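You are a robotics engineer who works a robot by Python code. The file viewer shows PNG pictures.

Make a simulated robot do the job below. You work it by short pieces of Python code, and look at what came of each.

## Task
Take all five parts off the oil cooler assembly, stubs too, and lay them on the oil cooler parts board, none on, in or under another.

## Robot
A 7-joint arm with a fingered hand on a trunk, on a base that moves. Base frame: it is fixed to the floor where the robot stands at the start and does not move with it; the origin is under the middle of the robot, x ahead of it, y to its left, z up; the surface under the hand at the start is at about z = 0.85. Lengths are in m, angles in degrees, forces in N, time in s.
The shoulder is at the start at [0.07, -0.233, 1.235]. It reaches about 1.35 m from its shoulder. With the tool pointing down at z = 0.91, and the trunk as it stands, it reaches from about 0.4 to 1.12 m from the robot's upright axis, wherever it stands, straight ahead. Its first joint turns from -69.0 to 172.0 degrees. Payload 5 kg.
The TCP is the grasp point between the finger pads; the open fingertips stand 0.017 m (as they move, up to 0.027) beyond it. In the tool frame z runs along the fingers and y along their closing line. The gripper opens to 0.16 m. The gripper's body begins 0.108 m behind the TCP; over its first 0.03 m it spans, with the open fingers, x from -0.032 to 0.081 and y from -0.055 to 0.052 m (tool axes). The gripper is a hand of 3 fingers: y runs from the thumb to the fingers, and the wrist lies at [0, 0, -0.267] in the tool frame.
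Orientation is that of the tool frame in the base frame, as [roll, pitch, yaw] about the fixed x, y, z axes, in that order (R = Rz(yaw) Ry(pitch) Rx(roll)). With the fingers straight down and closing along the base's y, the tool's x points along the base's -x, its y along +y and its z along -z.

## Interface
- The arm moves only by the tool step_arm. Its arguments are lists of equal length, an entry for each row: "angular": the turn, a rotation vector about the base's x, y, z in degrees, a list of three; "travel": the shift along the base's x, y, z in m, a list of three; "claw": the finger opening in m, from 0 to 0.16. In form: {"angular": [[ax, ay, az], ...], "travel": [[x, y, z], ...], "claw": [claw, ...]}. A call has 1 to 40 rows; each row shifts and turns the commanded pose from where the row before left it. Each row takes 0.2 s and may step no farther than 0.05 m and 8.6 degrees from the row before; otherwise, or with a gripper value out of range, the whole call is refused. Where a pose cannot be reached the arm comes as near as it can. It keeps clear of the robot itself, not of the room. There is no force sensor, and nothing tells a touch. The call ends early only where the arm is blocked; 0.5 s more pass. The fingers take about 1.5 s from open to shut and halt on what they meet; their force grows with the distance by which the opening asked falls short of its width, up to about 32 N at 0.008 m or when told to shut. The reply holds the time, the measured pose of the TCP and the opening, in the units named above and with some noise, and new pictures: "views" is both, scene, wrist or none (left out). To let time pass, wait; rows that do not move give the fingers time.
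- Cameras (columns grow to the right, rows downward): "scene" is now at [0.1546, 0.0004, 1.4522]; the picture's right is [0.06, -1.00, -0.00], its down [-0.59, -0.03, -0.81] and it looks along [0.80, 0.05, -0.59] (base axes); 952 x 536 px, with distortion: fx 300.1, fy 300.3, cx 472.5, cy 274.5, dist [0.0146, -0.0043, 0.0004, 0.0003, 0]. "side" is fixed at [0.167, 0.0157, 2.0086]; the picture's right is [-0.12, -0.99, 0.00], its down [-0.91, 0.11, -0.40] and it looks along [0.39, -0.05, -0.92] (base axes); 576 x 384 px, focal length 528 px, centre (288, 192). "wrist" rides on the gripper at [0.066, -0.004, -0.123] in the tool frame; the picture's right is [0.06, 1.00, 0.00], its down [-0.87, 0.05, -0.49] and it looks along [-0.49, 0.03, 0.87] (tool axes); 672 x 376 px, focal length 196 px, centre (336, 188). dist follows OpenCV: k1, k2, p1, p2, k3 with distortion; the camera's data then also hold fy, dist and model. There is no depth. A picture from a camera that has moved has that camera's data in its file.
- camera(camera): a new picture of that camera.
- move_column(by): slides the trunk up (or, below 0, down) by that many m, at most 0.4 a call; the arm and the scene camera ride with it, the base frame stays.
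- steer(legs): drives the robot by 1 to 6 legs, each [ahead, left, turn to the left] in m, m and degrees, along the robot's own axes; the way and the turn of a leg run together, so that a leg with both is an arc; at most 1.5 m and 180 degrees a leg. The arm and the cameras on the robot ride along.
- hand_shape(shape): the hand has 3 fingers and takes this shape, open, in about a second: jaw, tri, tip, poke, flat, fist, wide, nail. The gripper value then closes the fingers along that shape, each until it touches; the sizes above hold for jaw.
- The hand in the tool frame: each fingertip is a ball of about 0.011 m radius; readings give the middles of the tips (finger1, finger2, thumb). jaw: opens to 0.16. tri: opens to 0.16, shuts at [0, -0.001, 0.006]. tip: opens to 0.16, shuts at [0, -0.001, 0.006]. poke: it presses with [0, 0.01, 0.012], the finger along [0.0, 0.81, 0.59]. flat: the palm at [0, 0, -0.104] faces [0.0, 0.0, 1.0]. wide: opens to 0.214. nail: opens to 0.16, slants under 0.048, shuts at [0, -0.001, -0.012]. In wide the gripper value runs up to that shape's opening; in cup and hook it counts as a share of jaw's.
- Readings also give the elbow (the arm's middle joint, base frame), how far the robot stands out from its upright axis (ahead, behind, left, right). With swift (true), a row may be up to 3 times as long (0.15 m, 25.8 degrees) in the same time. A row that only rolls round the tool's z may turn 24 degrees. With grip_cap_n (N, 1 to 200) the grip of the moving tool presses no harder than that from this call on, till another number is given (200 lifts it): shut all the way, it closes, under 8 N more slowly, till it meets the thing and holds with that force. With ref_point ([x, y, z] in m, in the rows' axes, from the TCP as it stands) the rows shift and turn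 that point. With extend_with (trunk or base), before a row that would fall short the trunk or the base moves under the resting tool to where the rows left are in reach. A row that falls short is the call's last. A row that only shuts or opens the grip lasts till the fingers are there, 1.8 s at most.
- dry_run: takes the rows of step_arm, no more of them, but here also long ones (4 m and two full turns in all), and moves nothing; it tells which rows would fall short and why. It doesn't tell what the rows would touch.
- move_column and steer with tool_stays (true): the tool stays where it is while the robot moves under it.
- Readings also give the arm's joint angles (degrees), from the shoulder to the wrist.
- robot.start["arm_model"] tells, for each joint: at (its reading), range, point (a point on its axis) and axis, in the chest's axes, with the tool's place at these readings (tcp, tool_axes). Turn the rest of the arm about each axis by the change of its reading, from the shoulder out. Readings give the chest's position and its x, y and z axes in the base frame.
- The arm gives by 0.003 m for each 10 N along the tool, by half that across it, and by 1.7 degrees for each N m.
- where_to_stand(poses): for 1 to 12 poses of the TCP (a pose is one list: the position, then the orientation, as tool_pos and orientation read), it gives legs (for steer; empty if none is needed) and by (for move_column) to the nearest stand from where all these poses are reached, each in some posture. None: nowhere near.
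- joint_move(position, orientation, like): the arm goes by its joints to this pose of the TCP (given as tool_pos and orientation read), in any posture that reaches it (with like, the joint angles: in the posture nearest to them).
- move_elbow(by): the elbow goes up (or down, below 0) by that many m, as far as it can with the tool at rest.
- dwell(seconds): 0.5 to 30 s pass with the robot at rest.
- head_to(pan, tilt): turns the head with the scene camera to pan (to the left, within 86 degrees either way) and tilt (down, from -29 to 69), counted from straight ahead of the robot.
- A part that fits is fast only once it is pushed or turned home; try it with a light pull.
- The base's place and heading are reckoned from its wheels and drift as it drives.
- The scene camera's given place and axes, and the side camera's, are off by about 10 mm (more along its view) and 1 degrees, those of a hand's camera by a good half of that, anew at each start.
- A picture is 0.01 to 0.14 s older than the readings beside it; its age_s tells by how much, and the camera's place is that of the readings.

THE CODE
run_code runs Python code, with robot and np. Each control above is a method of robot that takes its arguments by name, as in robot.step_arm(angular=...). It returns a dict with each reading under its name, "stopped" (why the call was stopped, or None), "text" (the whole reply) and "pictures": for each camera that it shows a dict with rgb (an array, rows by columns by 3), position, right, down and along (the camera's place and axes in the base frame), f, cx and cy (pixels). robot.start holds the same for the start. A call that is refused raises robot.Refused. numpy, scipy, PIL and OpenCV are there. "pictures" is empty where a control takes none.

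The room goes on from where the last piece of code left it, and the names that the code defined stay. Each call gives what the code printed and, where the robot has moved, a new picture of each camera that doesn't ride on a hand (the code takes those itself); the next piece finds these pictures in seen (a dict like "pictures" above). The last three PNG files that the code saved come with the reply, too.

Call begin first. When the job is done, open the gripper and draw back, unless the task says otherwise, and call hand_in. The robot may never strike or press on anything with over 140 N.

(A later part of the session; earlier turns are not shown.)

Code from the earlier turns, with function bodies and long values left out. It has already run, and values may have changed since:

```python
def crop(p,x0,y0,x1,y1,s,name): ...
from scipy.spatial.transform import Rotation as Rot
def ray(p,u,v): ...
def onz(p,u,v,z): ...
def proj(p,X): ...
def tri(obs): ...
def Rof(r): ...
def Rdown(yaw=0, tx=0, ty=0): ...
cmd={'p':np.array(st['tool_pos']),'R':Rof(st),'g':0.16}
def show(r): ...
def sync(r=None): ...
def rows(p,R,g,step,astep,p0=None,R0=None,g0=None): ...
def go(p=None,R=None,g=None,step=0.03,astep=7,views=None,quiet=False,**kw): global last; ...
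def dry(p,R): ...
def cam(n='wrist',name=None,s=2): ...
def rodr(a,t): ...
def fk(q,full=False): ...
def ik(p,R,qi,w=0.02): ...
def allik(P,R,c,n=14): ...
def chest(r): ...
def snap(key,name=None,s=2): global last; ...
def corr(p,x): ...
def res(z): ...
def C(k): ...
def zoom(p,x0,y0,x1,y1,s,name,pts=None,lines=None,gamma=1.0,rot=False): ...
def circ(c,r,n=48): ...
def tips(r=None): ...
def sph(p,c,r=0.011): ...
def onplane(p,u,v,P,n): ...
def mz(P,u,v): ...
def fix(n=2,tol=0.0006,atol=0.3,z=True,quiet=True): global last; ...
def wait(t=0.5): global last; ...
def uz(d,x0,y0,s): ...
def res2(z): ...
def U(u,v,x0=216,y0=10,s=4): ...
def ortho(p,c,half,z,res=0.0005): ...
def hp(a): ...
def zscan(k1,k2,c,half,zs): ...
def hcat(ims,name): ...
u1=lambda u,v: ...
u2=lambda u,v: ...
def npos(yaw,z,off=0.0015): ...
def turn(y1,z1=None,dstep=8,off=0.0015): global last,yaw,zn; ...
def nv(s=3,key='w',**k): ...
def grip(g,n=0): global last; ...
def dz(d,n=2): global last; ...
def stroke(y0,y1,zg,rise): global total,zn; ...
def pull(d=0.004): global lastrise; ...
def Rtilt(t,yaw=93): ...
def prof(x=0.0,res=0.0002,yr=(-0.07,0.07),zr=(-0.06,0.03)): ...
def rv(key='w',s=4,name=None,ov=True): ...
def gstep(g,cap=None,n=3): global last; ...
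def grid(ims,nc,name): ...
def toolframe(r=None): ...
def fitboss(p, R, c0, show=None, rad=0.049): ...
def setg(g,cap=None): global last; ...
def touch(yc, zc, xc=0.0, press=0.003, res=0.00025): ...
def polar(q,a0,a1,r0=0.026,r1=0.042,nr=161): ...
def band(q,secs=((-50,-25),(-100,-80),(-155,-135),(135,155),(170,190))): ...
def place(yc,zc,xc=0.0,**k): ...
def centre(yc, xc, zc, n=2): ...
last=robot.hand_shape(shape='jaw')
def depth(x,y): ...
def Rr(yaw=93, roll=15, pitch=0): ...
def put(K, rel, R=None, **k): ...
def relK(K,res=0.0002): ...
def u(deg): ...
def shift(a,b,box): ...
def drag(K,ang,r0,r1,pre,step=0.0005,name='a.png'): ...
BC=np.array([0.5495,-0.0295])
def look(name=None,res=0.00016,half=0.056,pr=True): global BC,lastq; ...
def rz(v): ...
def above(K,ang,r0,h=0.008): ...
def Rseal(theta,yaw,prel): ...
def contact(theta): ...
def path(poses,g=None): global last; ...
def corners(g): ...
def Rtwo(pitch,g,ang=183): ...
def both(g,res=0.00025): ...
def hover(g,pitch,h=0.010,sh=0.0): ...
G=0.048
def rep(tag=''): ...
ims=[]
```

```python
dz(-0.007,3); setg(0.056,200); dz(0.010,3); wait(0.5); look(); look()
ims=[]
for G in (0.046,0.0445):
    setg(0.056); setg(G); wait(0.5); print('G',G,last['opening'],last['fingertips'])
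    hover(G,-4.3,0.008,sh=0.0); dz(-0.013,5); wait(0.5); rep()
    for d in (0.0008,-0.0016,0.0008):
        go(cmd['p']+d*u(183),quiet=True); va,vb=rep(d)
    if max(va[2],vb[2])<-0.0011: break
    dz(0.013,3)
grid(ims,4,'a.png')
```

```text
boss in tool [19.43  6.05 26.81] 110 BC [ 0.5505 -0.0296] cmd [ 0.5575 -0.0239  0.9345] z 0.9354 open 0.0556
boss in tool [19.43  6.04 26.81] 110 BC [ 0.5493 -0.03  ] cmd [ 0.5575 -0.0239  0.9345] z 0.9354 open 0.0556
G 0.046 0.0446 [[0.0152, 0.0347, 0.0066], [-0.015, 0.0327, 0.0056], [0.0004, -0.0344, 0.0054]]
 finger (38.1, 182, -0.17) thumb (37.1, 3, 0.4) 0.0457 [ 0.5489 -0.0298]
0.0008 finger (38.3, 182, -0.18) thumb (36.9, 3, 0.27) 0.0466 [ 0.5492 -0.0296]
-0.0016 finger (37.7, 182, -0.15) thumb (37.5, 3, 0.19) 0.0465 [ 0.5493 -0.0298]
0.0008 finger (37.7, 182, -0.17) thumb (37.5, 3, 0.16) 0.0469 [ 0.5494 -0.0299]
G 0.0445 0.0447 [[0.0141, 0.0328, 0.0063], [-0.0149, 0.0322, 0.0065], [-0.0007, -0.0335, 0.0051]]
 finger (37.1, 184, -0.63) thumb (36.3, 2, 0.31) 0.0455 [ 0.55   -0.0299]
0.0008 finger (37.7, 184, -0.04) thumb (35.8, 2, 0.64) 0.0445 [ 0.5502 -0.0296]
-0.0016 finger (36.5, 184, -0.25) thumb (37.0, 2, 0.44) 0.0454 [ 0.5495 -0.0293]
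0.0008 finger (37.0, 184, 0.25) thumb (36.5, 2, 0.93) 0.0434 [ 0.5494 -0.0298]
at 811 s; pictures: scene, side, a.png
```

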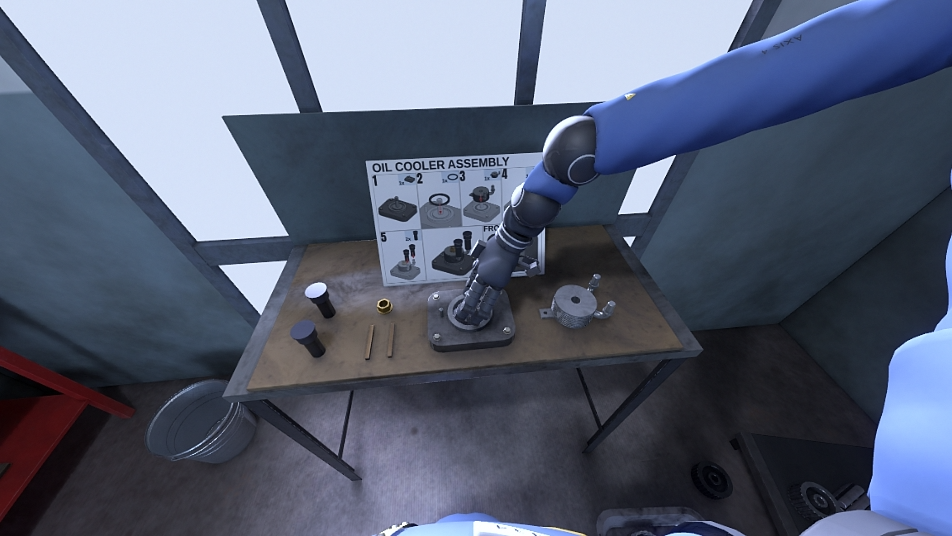

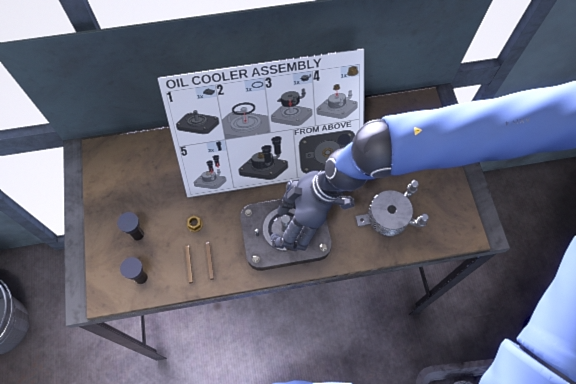

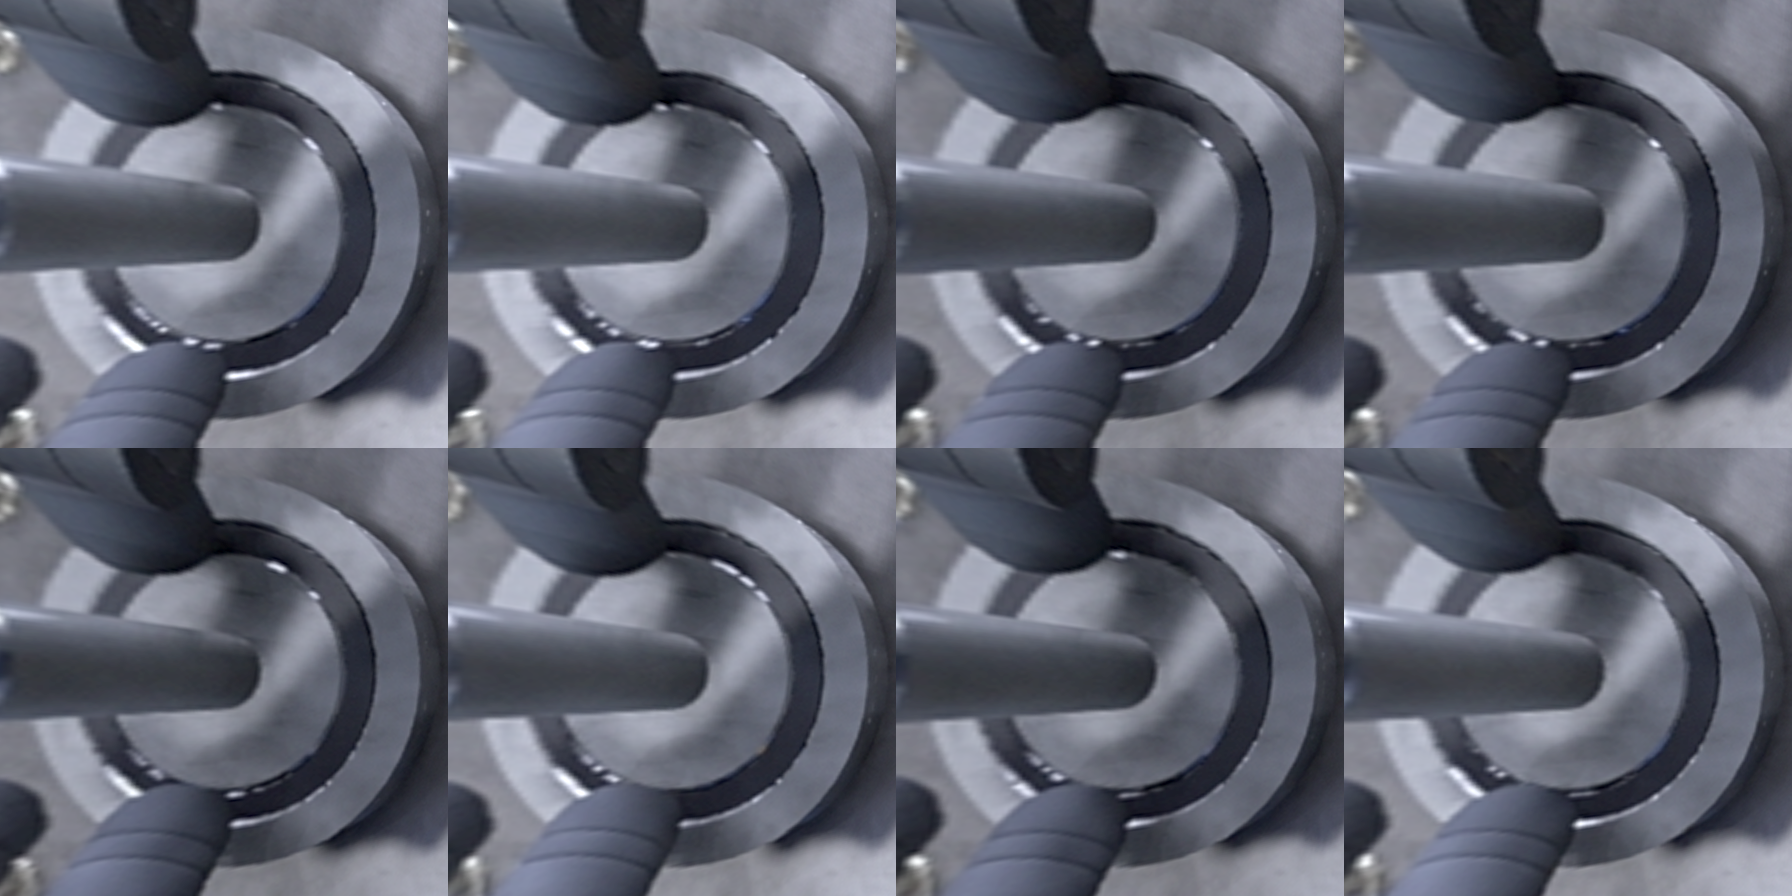

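```python
G=0.050; setg(0.057); setg(G); wait(0.5); print(last['opening'],last['fingertips']); ims=[]
hover(G,-1.8,0.010,sh=0.0022); dz(-0.0135,5); wait(0.5); rep()
for i in range(10):
    go(cmd['p']-0.0006*u(183),quiet=True); va,vb=rep(i)
    if va[2]<-0.0013: break
print(last['fingertips']); grid(ims[-4:],4,'a.png')
```

```text
0.0484 [[0.0145, 0.0359, 0.0067], [-0.0152, 0.0346, 0.0073], [0.0003, -0.0366, 0.0046]]
 finger (43.0, 182, -0.52) thumb (36.7, 3, 2.56) 0.0492 [ 0.5494 -0.03  ]
0 finger (42.9, 183, 0.36) thumb (36.9, 3, 3.16) 0.0481 [ 0.5498 -0.0295]
1 finger (42.8, 183, -0.01) thumb (36.9, 3, 2.79) 0.0486 [ 0.5501 -0.0293]
2 finger (42.1, 183, 0.33) thumb (37.7, 2, 3.13) 0.0482 [ 0.5497 -0.0297]
3 finger (41.3, 183, 0.06) thumb (38.5, 2, 2.86) 0.0493 [ 0.5495 -0.0293]
4 finger (41.2, 183, 0.32) thumb (38.6, 2, 3.0) 0.0488 [ 0.5496 -0.0291]
5 finger (40.8, 183, 0.21) thumb (39.0, 2, 2.92) 0.0489 [ 0.55  -0.029]
6 finger (40.8, 183, 0.19) thumb (38.9, 2, 2.89) 0.0489 [ 0.5501 -0.0289]
7 finger (40.0, 184, 0.46) thumb (39.7, 1, 3.01) 0.049 [ 0.5498 -0.0293]
8 finger (40.1, 184, 0.38) thumb (39.7, 1, 2.94) 0.0494 [ 0.5495 -0.0295]
9 finger (40.3, 184, 0.32) thumb (39.5, 1, 2.87) 0.0494 [ 0.5495 -0.0296]
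[[0.0152, 0.0369, 0.0061], [-0.0152, 0.0346, 0.0073], [0.0003, -0.0366, 0.0046]]
at 825 s; pictures: scene, side, a.png
```

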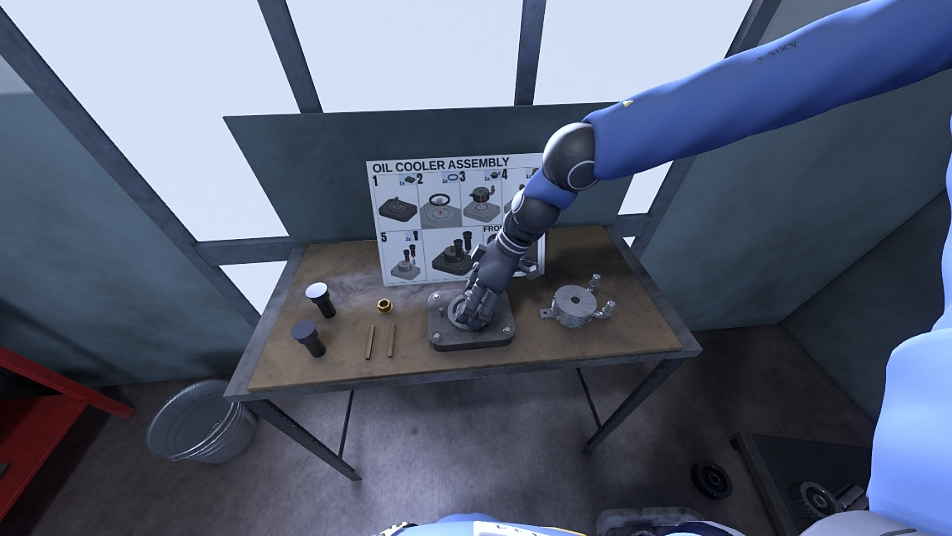

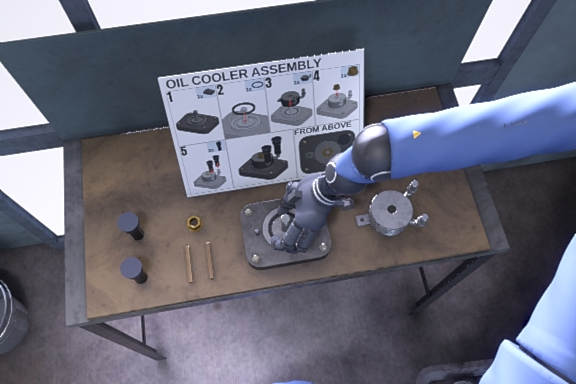

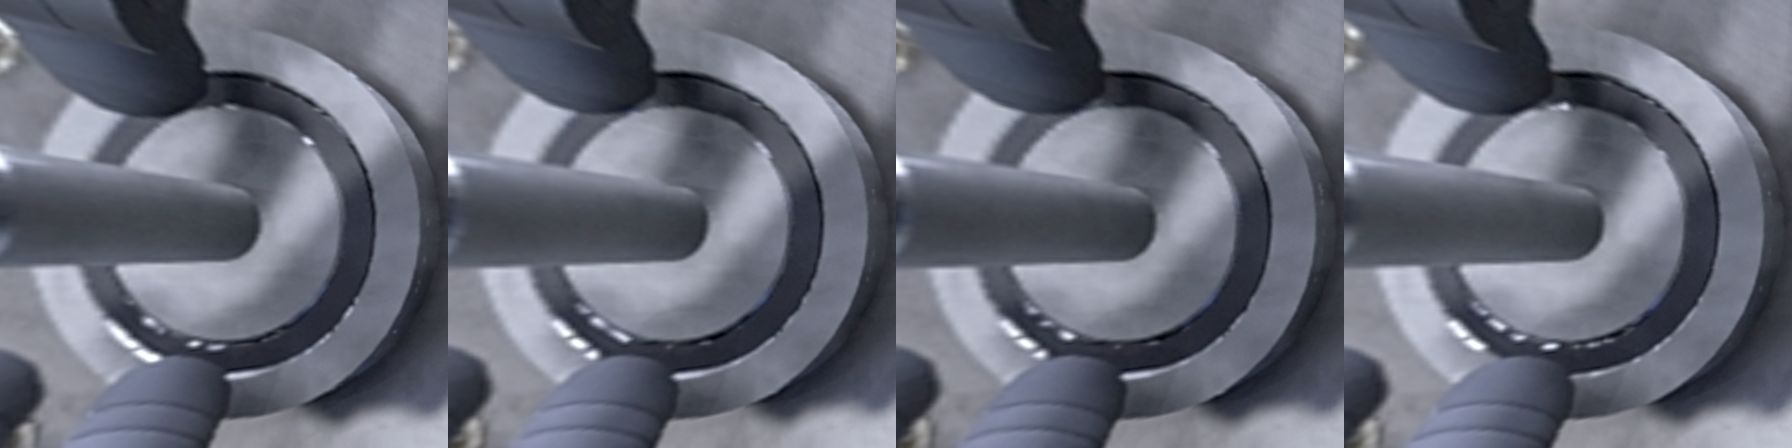

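```python
ims=[]
va,vb=rep('start')
z0=va[2]
for i in range(10):
    go(cmd['p']-0.0006*u(183),quiet=True); wait(0.3)
    va,vb=rep(i)
    if va[2]<z0-0.0013: break
hcat([ims[0],ims[-1]]).save('a.png') if hasattr(hcat([ims[0],ims[-1]]),'save') else None
p=snap('w','b.png',2)
```

```text
start finger (40.3, 184, 0.33) thumb (39.5, 1, 2.88) 0.0494 [ 0.5494 -0.0297]
Traceback (most recent call last):
  File "code87", line 5, in <module>
    go(cmd['p']-0.0006*u(183),quiet=True); wait(0.3)
                                           ~~~~^^^^^
  File "code19", line 13, in wait
    last=robot.dwell(seconds=t); return last
Refused: 0.3 is not a number from 0.5 to 30
at 826 s; pictures: scene, side
```

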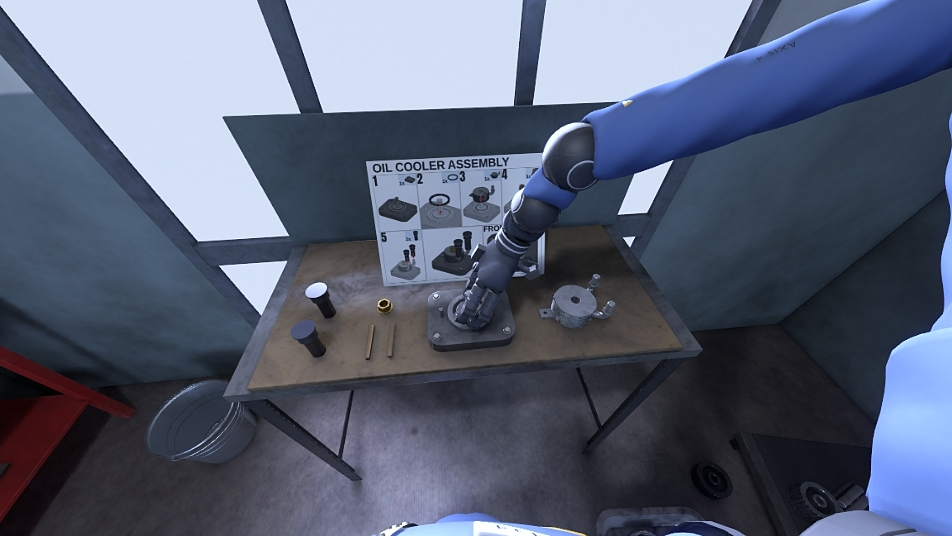

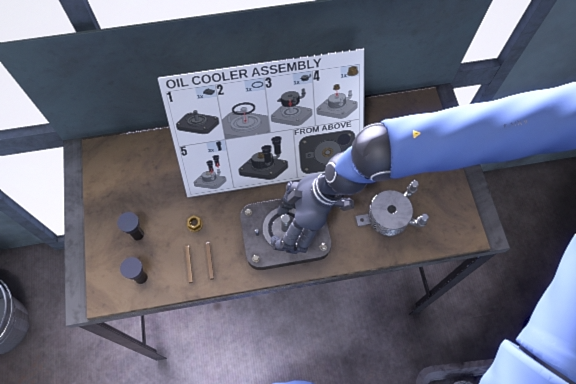

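```python
for i in range(10):
    wait(0.5)
    va,vb=rep(i)
    if va[2]<z0-0.0013: break
    go(cmd['p']-0.0006*u(183),quiet=True)
hcat([ims[0],ims[-1]]).save('a.png')
p=snap('w','b.png',2)
```

```text
0 finger (40.3, 184, 0.18) thumb (39.5, 2, 2.61) 0.0494 [ 0.5494 -0.0297]
1 finger (38.6, 185, -1.42) thumb (41.2, 1, 1.26) 0.0484 [ 0.5496 -0.0292]
Traceback (most recent call last):
  File "code88", line 6, in <module>
    hcat([ims[0],ims[-1]]).save('a.png')
    ~~~~^^^^^^^^^^^^^^^^^^
TypeError: hcat() missing 1 required positional argument: 'name'
at 827 s; pictures: scene, side
```

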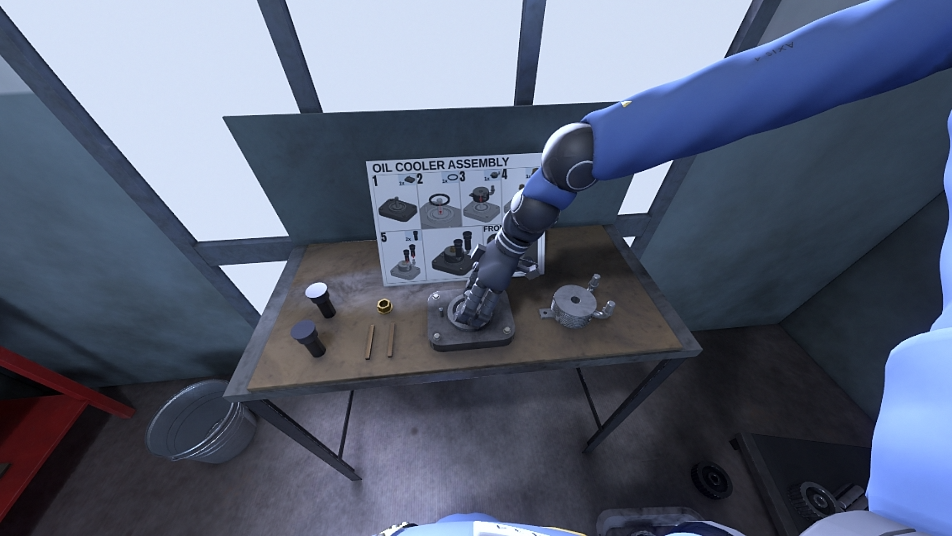

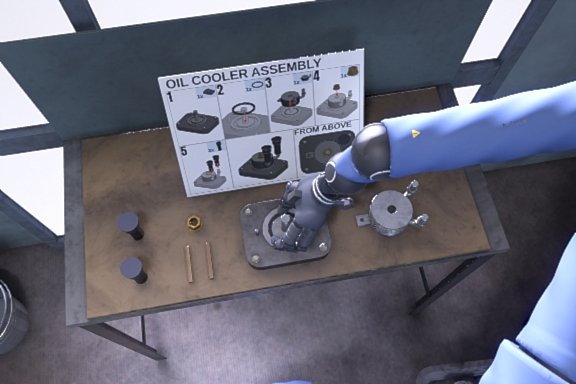

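```python
go(cmd['p']-0.0006*u(183),quiet=True); wait(0.5)
va,vb=rep('a')
hcat([ims[0],ims[-1]],'a.png')
p=snap('w','b.png',2)
print(cmd, last['tool_pos'], last['orientation'])
print({k:v for k,v in last.items() if k not in('pictures','text')})
```

```text
a finger (38.4, 185, -1.41) thumb (41.4, 1, 1.39) 0.0487 [ 0.5497 -0.029 ]
{'p': array([ 0.5515, -0.0237,  0.9197]), 'R': Rotation.from_matrix(array([[-0.1184, -0.9927,  0.0208],
                            [-0.8986,  0.1161,  0.4231],
                            [-0.4224,  0.0314, -0.9059]])), 'g': 0.05} [0.5495, -0.0245, 0.9243] [176.8, 24.9, -98.2]
{'stopped': None, 'clock': 828.1, 'tool_pos': [0.5495, -0.0245, 0.9243], 'orientation': [176.8, 24.9, -98.2], 'opening': 0.0487, 'shape': 'jaw', 'fingertips': [[0.0148, 0.0355, 0.0066], [-0.0152, 0.0346, 0.0073], [0.0003, -0.0366, 0.0046]], 'joint angles': [118.1, 38.2, -123.8, 134.1, -39.1, 4.2, 10.2], 'elbow': [0.4861, -0.5568, 1.434], 'trunk travel left (down, up)': [-0.625, 0.315], 'robot x, y, heading': [0.0008, 0.0002, -0.1], 'stands out': [0.636, 0.28, 0.28, 0.657], 'chest position': [0.0037, -0.0049, 1.2353], 'chest axes': [[1.0, 0.0, -0.003], [0.0, 1.0, 0.0036], [0.003, -0.0036, 1.0]], 'head pan, tilt': [-3.0, 44.9]}
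at 828 s; pictures: scene, side, a.png, b.png
```

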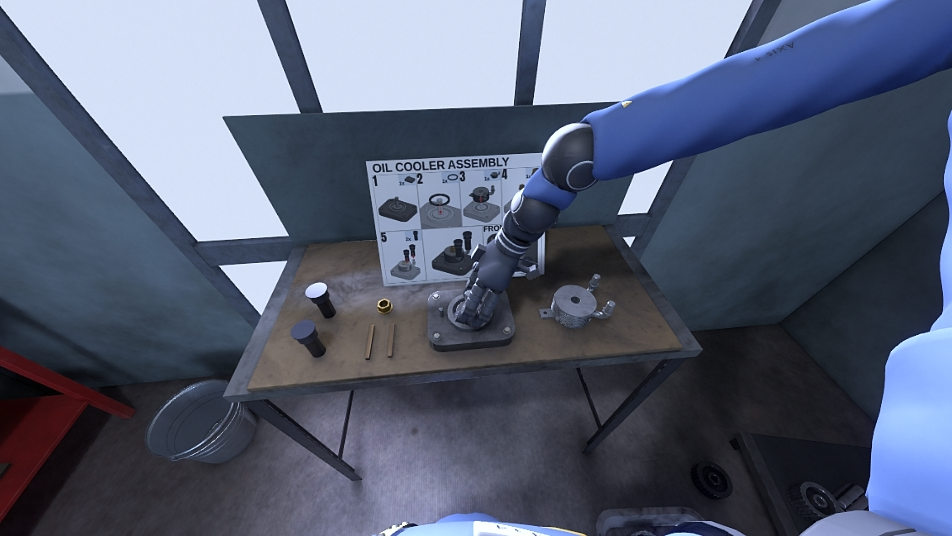

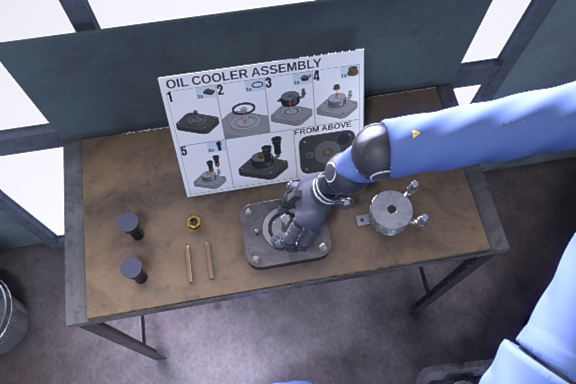

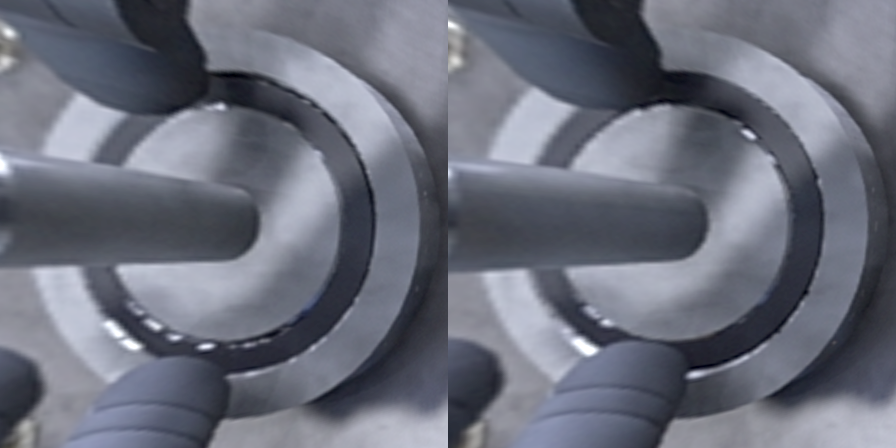

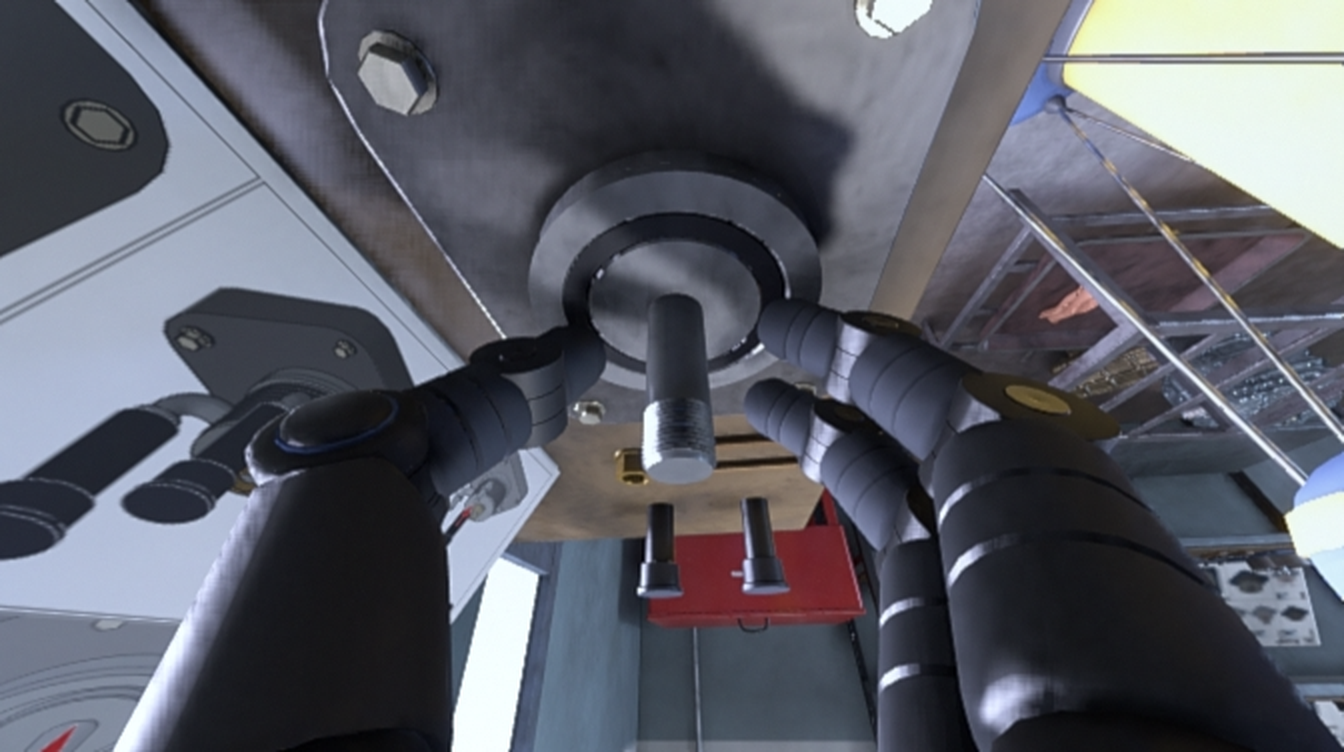

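```python
def piv(deg,which=0,ax=93):
    a=corners(G)[which]; Kp=cmd['p']+cmd['R'].apply(a)
    R=Rot.from_rotvec(np.radians(deg)*u(ax))*cmd['R']
    go(Kp-R.apply(a),R,quiet=True)
for i in range(3):
    piv(1.0); wait(0.5); va,vb=rep(i); print(last['fingertips'],last['tool_pos'],cmd['p'])
hcat([ims[-3],ims[-1]],'a.png')
```

```text
0 finger (37.9, 185, -1.44) thumb (42.0, 1, 0.38) 0.0488 [ 0.5494 -0.0294]
[[0.0148, 0.0355, 0.0066], [-0.0152, 0.0346, 0.0073], [0.0, -0.036, 0.0055]] [0.5495, -0.0255, 0.9246] [ 0.5519 -0.0237  0.9191]
1 finger (38.2, 185, -1.43) thumb (41.6, 1, -0.75) 0.0502 [ 0.55   -0.0294]
[[0.0148, 0.0355, 0.0066], [-0.0152, 0.0346, 0.0073], [0.0, -0.0358, 0.0035]] [0.551, -0.025, 0.9243] [ 0.5522 -0.0237  0.9184]
2 finger (37.6, 185, -1.04) thumb (42.3, 1, -0.73) 0.0482 [ 0.5496 -0.029 ]
[[0.015, 0.0354, 0.0068], [-0.0152, 0.0346, 0.0073], [-0.0003, -0.0356, 0.0051]] [0.5504, -0.0244, 0.9245] [ 0.5526 -0.0237  0.9177]
at 832 s; pictures: scene, side, a.png
```

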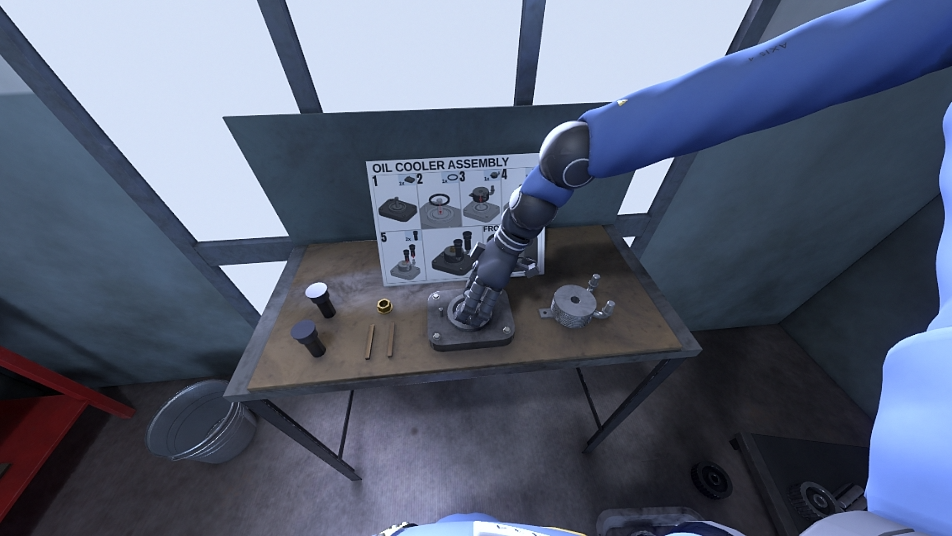

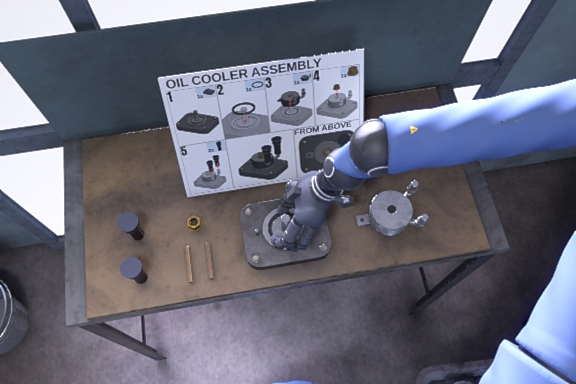

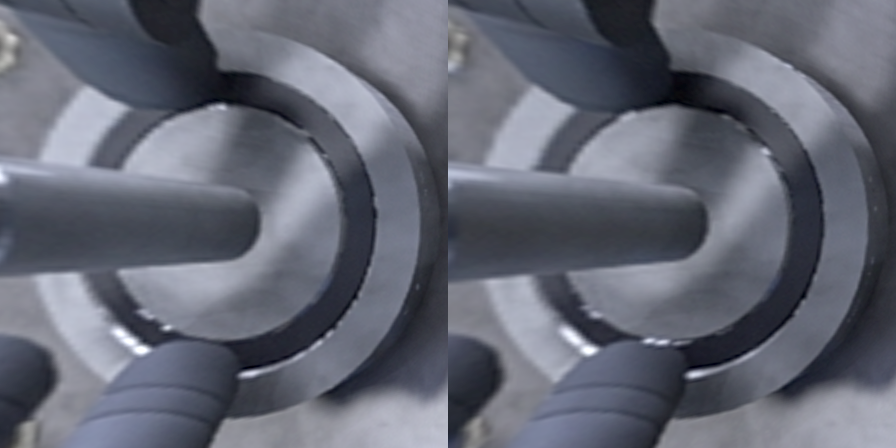

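```python
dz(-0.001,1); piv(0.5); wait(0.5); va,vb=rep('pre'); print(last['fingertips'])
setg(0.0,9); wait(1.0)
va,vb=rep('shut'); print(last['fingertips'],last['tool_pos'],cmd['p'],last['orientation'])
hcat([ims[-2],ims[-1]],'a.png'); p=snap('w','b.png',2)
```

```text
pre finger (38.2, 185, -1.12) thumb (41.7, 1, -0.97) 0.0495 [ 0.5501 -0.0292]
[[0.0154, 0.0358, 0.0063], [-0.0152, 0.0346, 0.0073], [-0.001, -0.0363, 0.0055]]
shut finger (35.4, 186, -1.43) thumb (44.5, 1, -1.52) 0.0373 [ 0.5498 -0.0292]
[[0.0151, 0.0397, 0.0063], [-0.0152, 0.0119, 0.0069], [-0.0003, -0.033, 0.0037]] [0.5529, -0.0252, 0.9221] [ 0.5528 -0.0237  0.9164] [174.6, 24.3, -98.9]
at 835 s; pictures: scene, side, a.png, b.png
```

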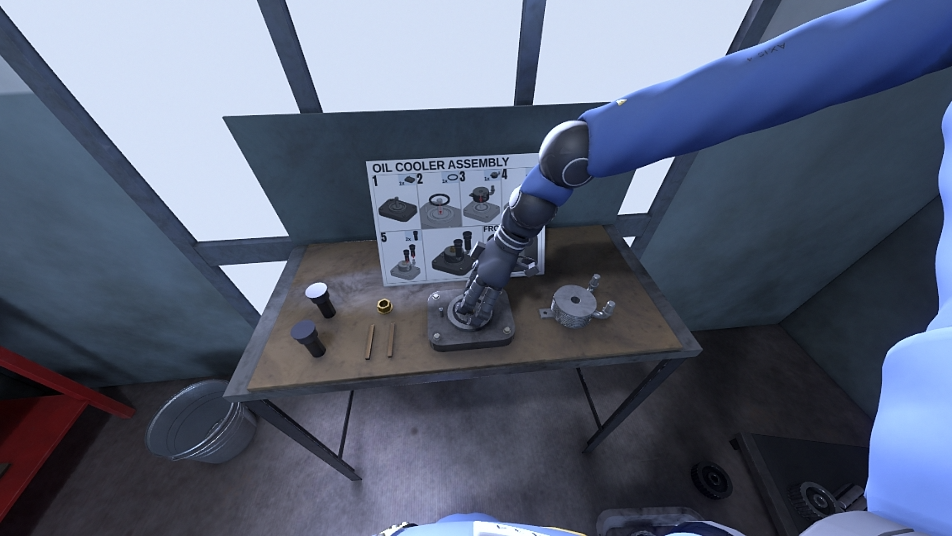

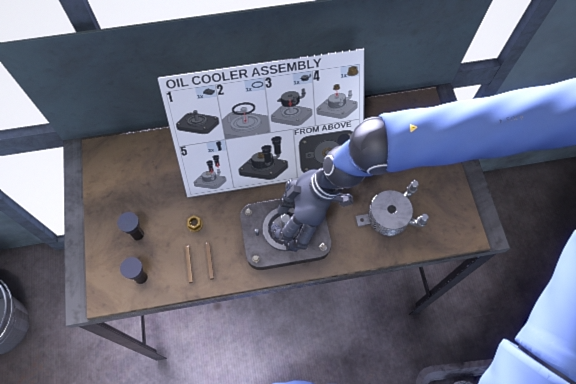

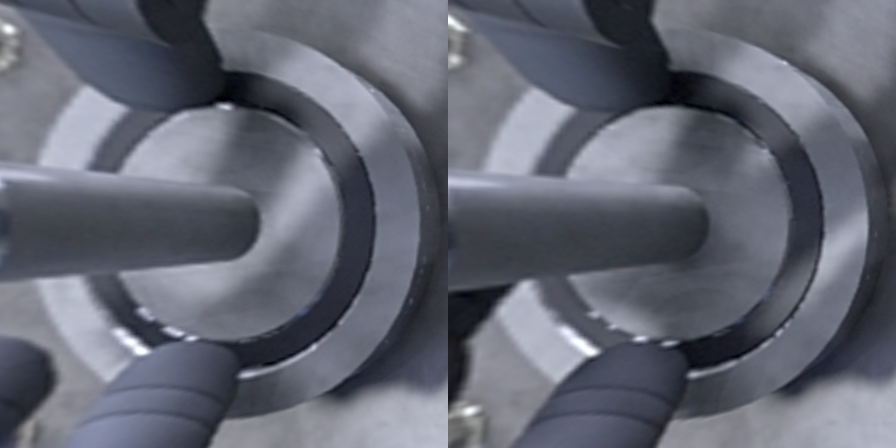

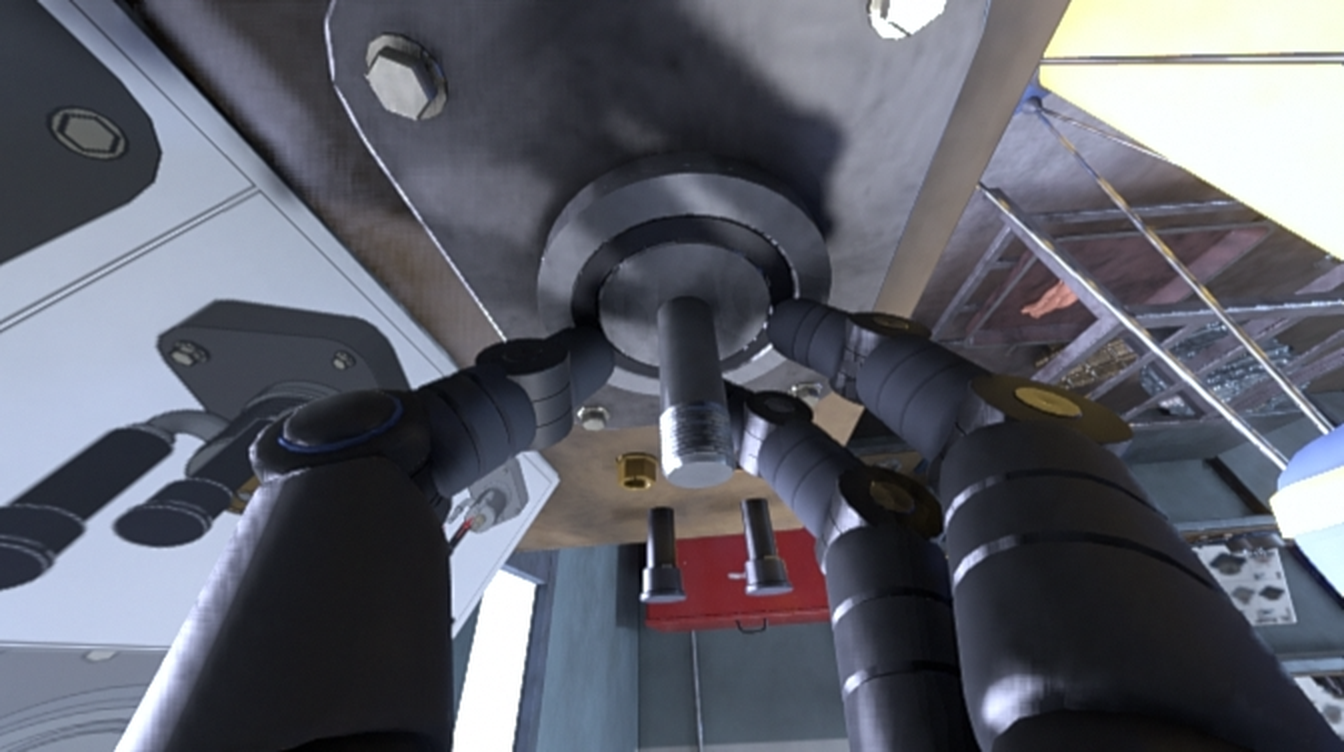

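```python
T0=np.array([[0.0148,0.0355,0.0066],[0.0003,-0.0366,0.0046]])
def rep2(tag=''):
    a,b=corners(0.05); im,c=look(res=0.00025,pr=False); R=Rof(last); ft=np.array(last['fingertips'])
    a=a+ft[0]-T0[0]; b=b+ft[2]-T0[1]; va=R.apply(a-c); vb=R.apply(b-c); ims.append(im)
    print(tag,'finger',rz(va),'thumb',rz(vb),ft[0],ft[2],BC.round(4),last['tool_pos']); return va,vb
rep2('9')
for cap in (12,15):
    setg(0.0,cap); wait(0.7); va,vb=rep2(cap)
    if np.hypot(*vb[:2])<0.0392: break
hcat([ims[-2],ims[-1]],'a.png'); p=snap('w','b.png',2)
```

```text
9 finger (39.5, 185, -0.95) thumb (41.1, 2, -0.18) [0.0151 0.0397 0.0063] [-0.0003 -0.033   0.0037] [ 0.5496 -0.0292] [0.5529, -0.0252, 0.9221]
12 finger (37.8, 186, -0.87) thumb (41.8, 1, -0.87) [0.0152 0.0393 0.0058] [ 0.0001 -0.0324  0.004 ] [ 0.5495 -0.0289] [0.5544, -0.0247, 0.9214]
15 finger (37.8, 186, -0.92) thumb (41.8, 1, -0.92) [0.0152 0.0393 0.0058] [ 0.0001 -0.0324  0.004 ] [ 0.5496 -0.0288] [0.5545, -0.0246, 0.9214]
at 838 s; pictures: scene, side, a.png, b.png
```

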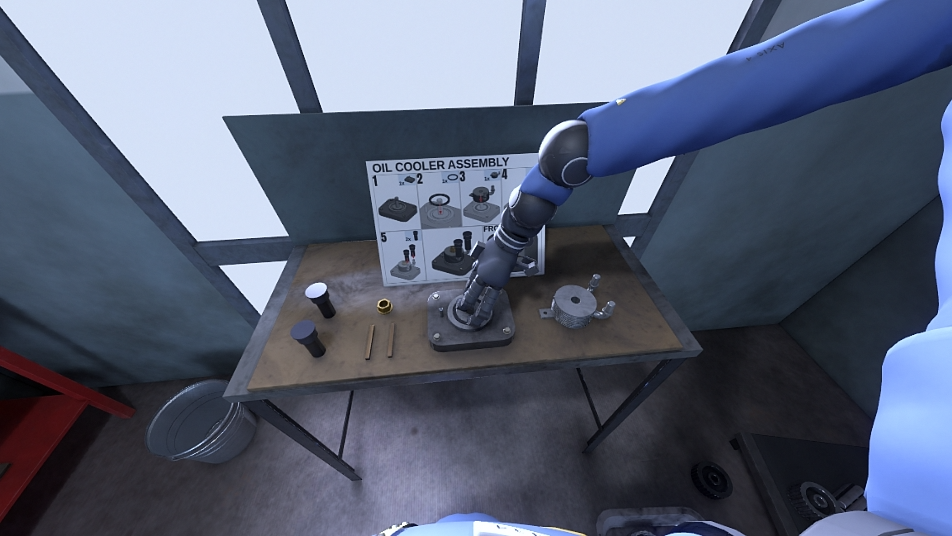

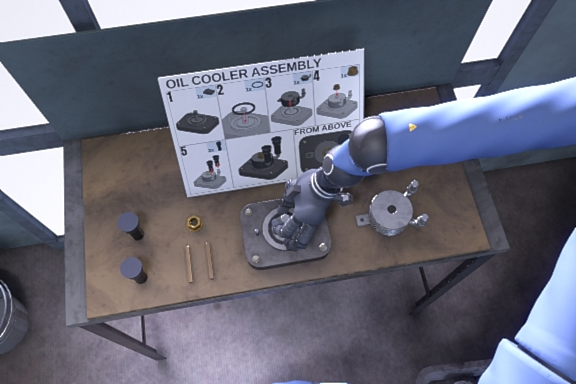

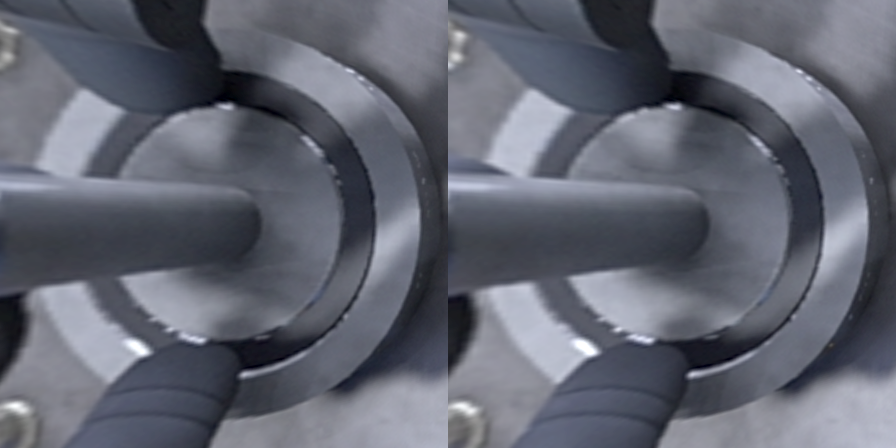

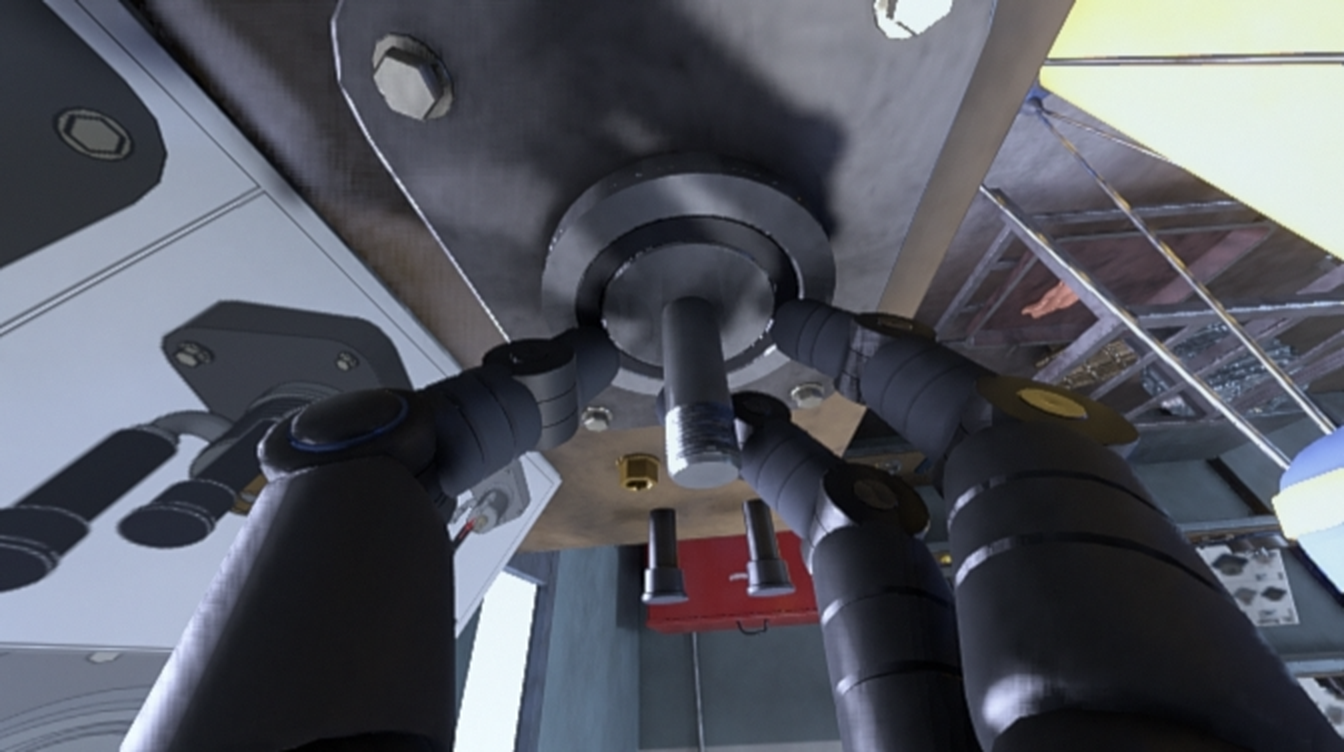

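```python
for i in range(5):
    dz(0.0007,1); wait(0.5); va,vb=rep2(i)
    if np.hypot(*vb[:2])<0.0395 or np.hypot(*va[:2])<0.036: break
print(cmd['p'])
hcat([ims[-2],ims[-1]],'a.png'); p=snap('w','b.png',2)
```

```text
0 finger (37.8, 186, -0.92) thumb (41.8, 1, -0.92) [0.0152 0.0393 0.0058] [ 0.0001 -0.0324  0.004 ] [ 0.5496 -0.0287] [0.5545, -0.0246, 0.9214]
1 finger (37.9, 186, -0.82) thumb (41.7, 2, -0.97) [0.0152 0.0393 0.0058] [ 0.0001 -0.0324  0.004 ] [ 0.5496 -0.0286] [0.5544, -0.0243, 0.9214]
2 finger (37.9, 186, -0.82) thumb (41.7, 2, -0.97) [0.0152 0.0393 0.0058] [ 0.0001 -0.0324  0.004 ] [ 0.5496 -0.0286] [0.5544, -0.0243, 0.9214]
3 finger (39.4, 185, -1.99) thumb (41.6, 2, -0.91) [0.0155 0.0407 0.0073] [ 0.0001 -0.0324  0.004 ] [ 0.5496 -0.0286] [0.5544, -0.0244, 0.9215]
4 finger (39.6, 185, -1.81) thumb (41.4, 2, -0.72) [0.0155 0.0407 0.0073] [ 0.0001 -0.0324  0.004 ] [ 0.5496 -0.0286] [0.5542, -0.0244, 0.9216]
[ 0.5528 -0.0237  0.9199]
at 842 s; pictures: scene, side, a.png, b.png
```

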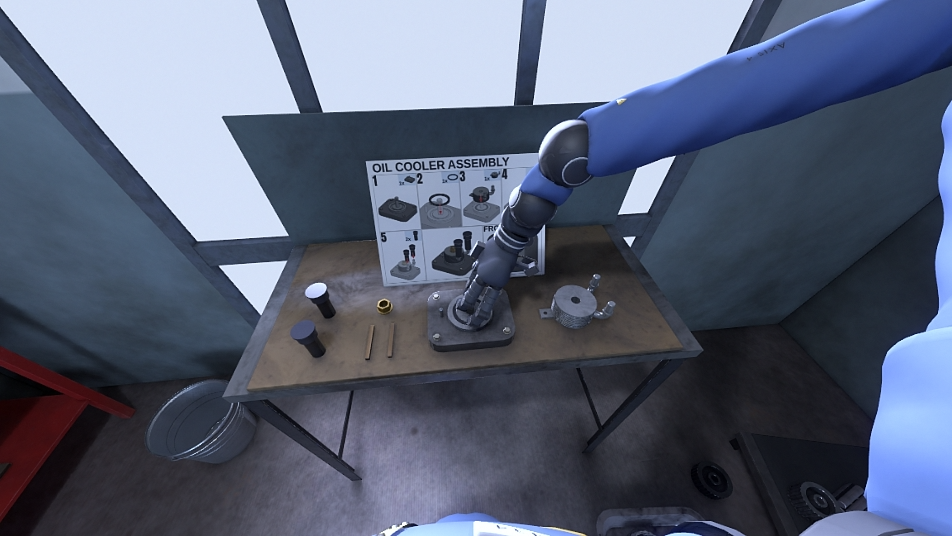

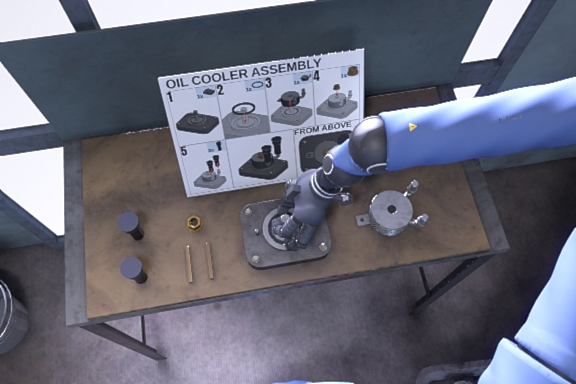

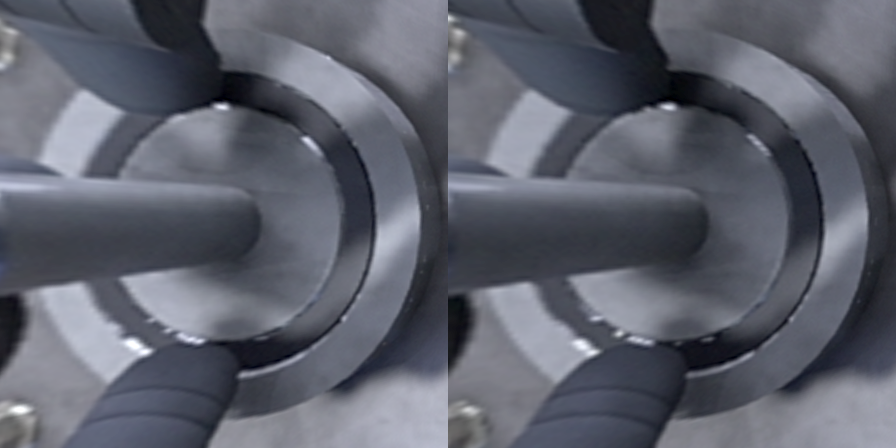

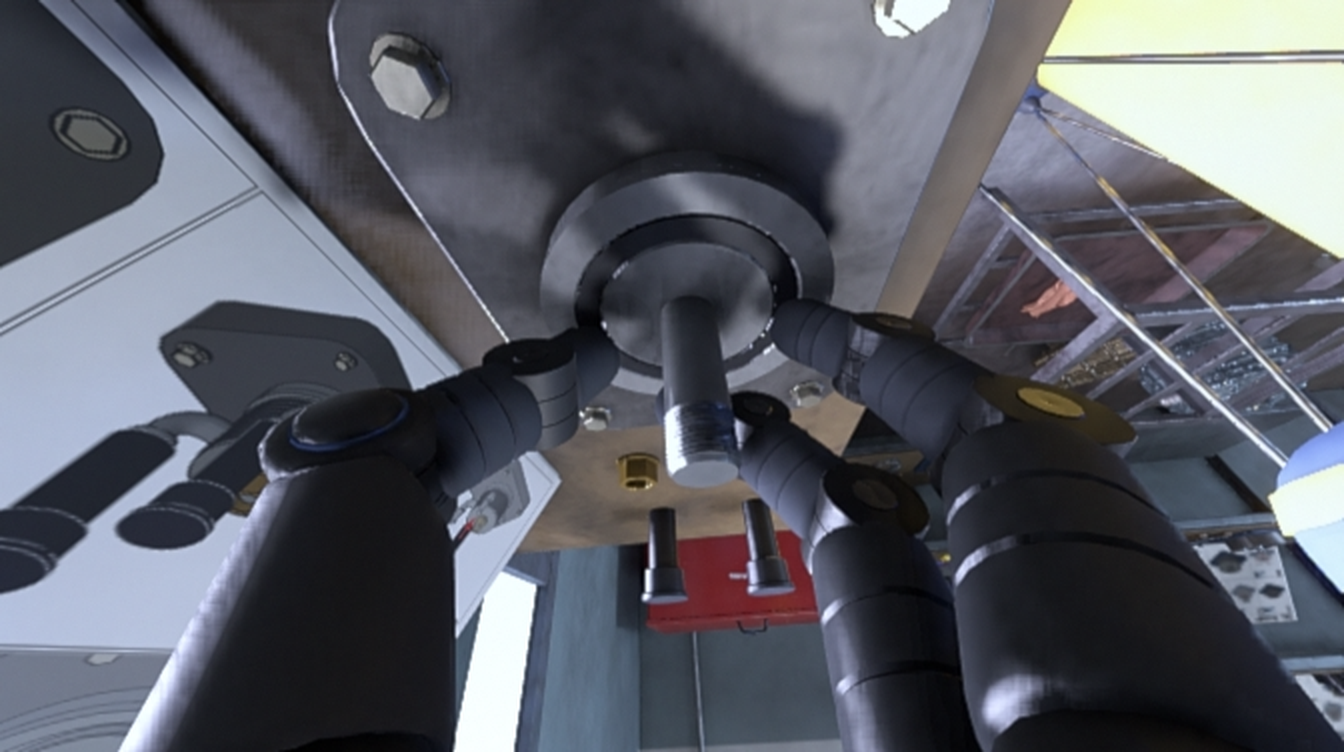

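```python
for cap in (20,26):
    setg(0.0,cap); wait(0.7); va,vb=rep2(cap)
    if np.hypot(*vb[:2])<0.0395: break
hcat([ims[-3],ims[-2],ims[-1]],'a.png'); p=snap('w','b.png',2)
```

```text
20 finger (39.6, 185, -1.78) thumb (41.4, 2, -0.85) [0.0155 0.0407 0.0073] [ 0.0001 -0.0324  0.004 ] [ 0.5495 -0.0286] [0.5541, -0.0243, 0.9216]
26 finger (39.6, 185, -1.77) thumb (39.1, 2, -0.48) [0.0155 0.0407 0.0073] [ 0.0002 -0.0301  0.0039] [ 0.5502 -0.0289] [0.5555, -0.0247, 0.9212]
at 844 s; pictures: scene, side, a.png, b.png
```

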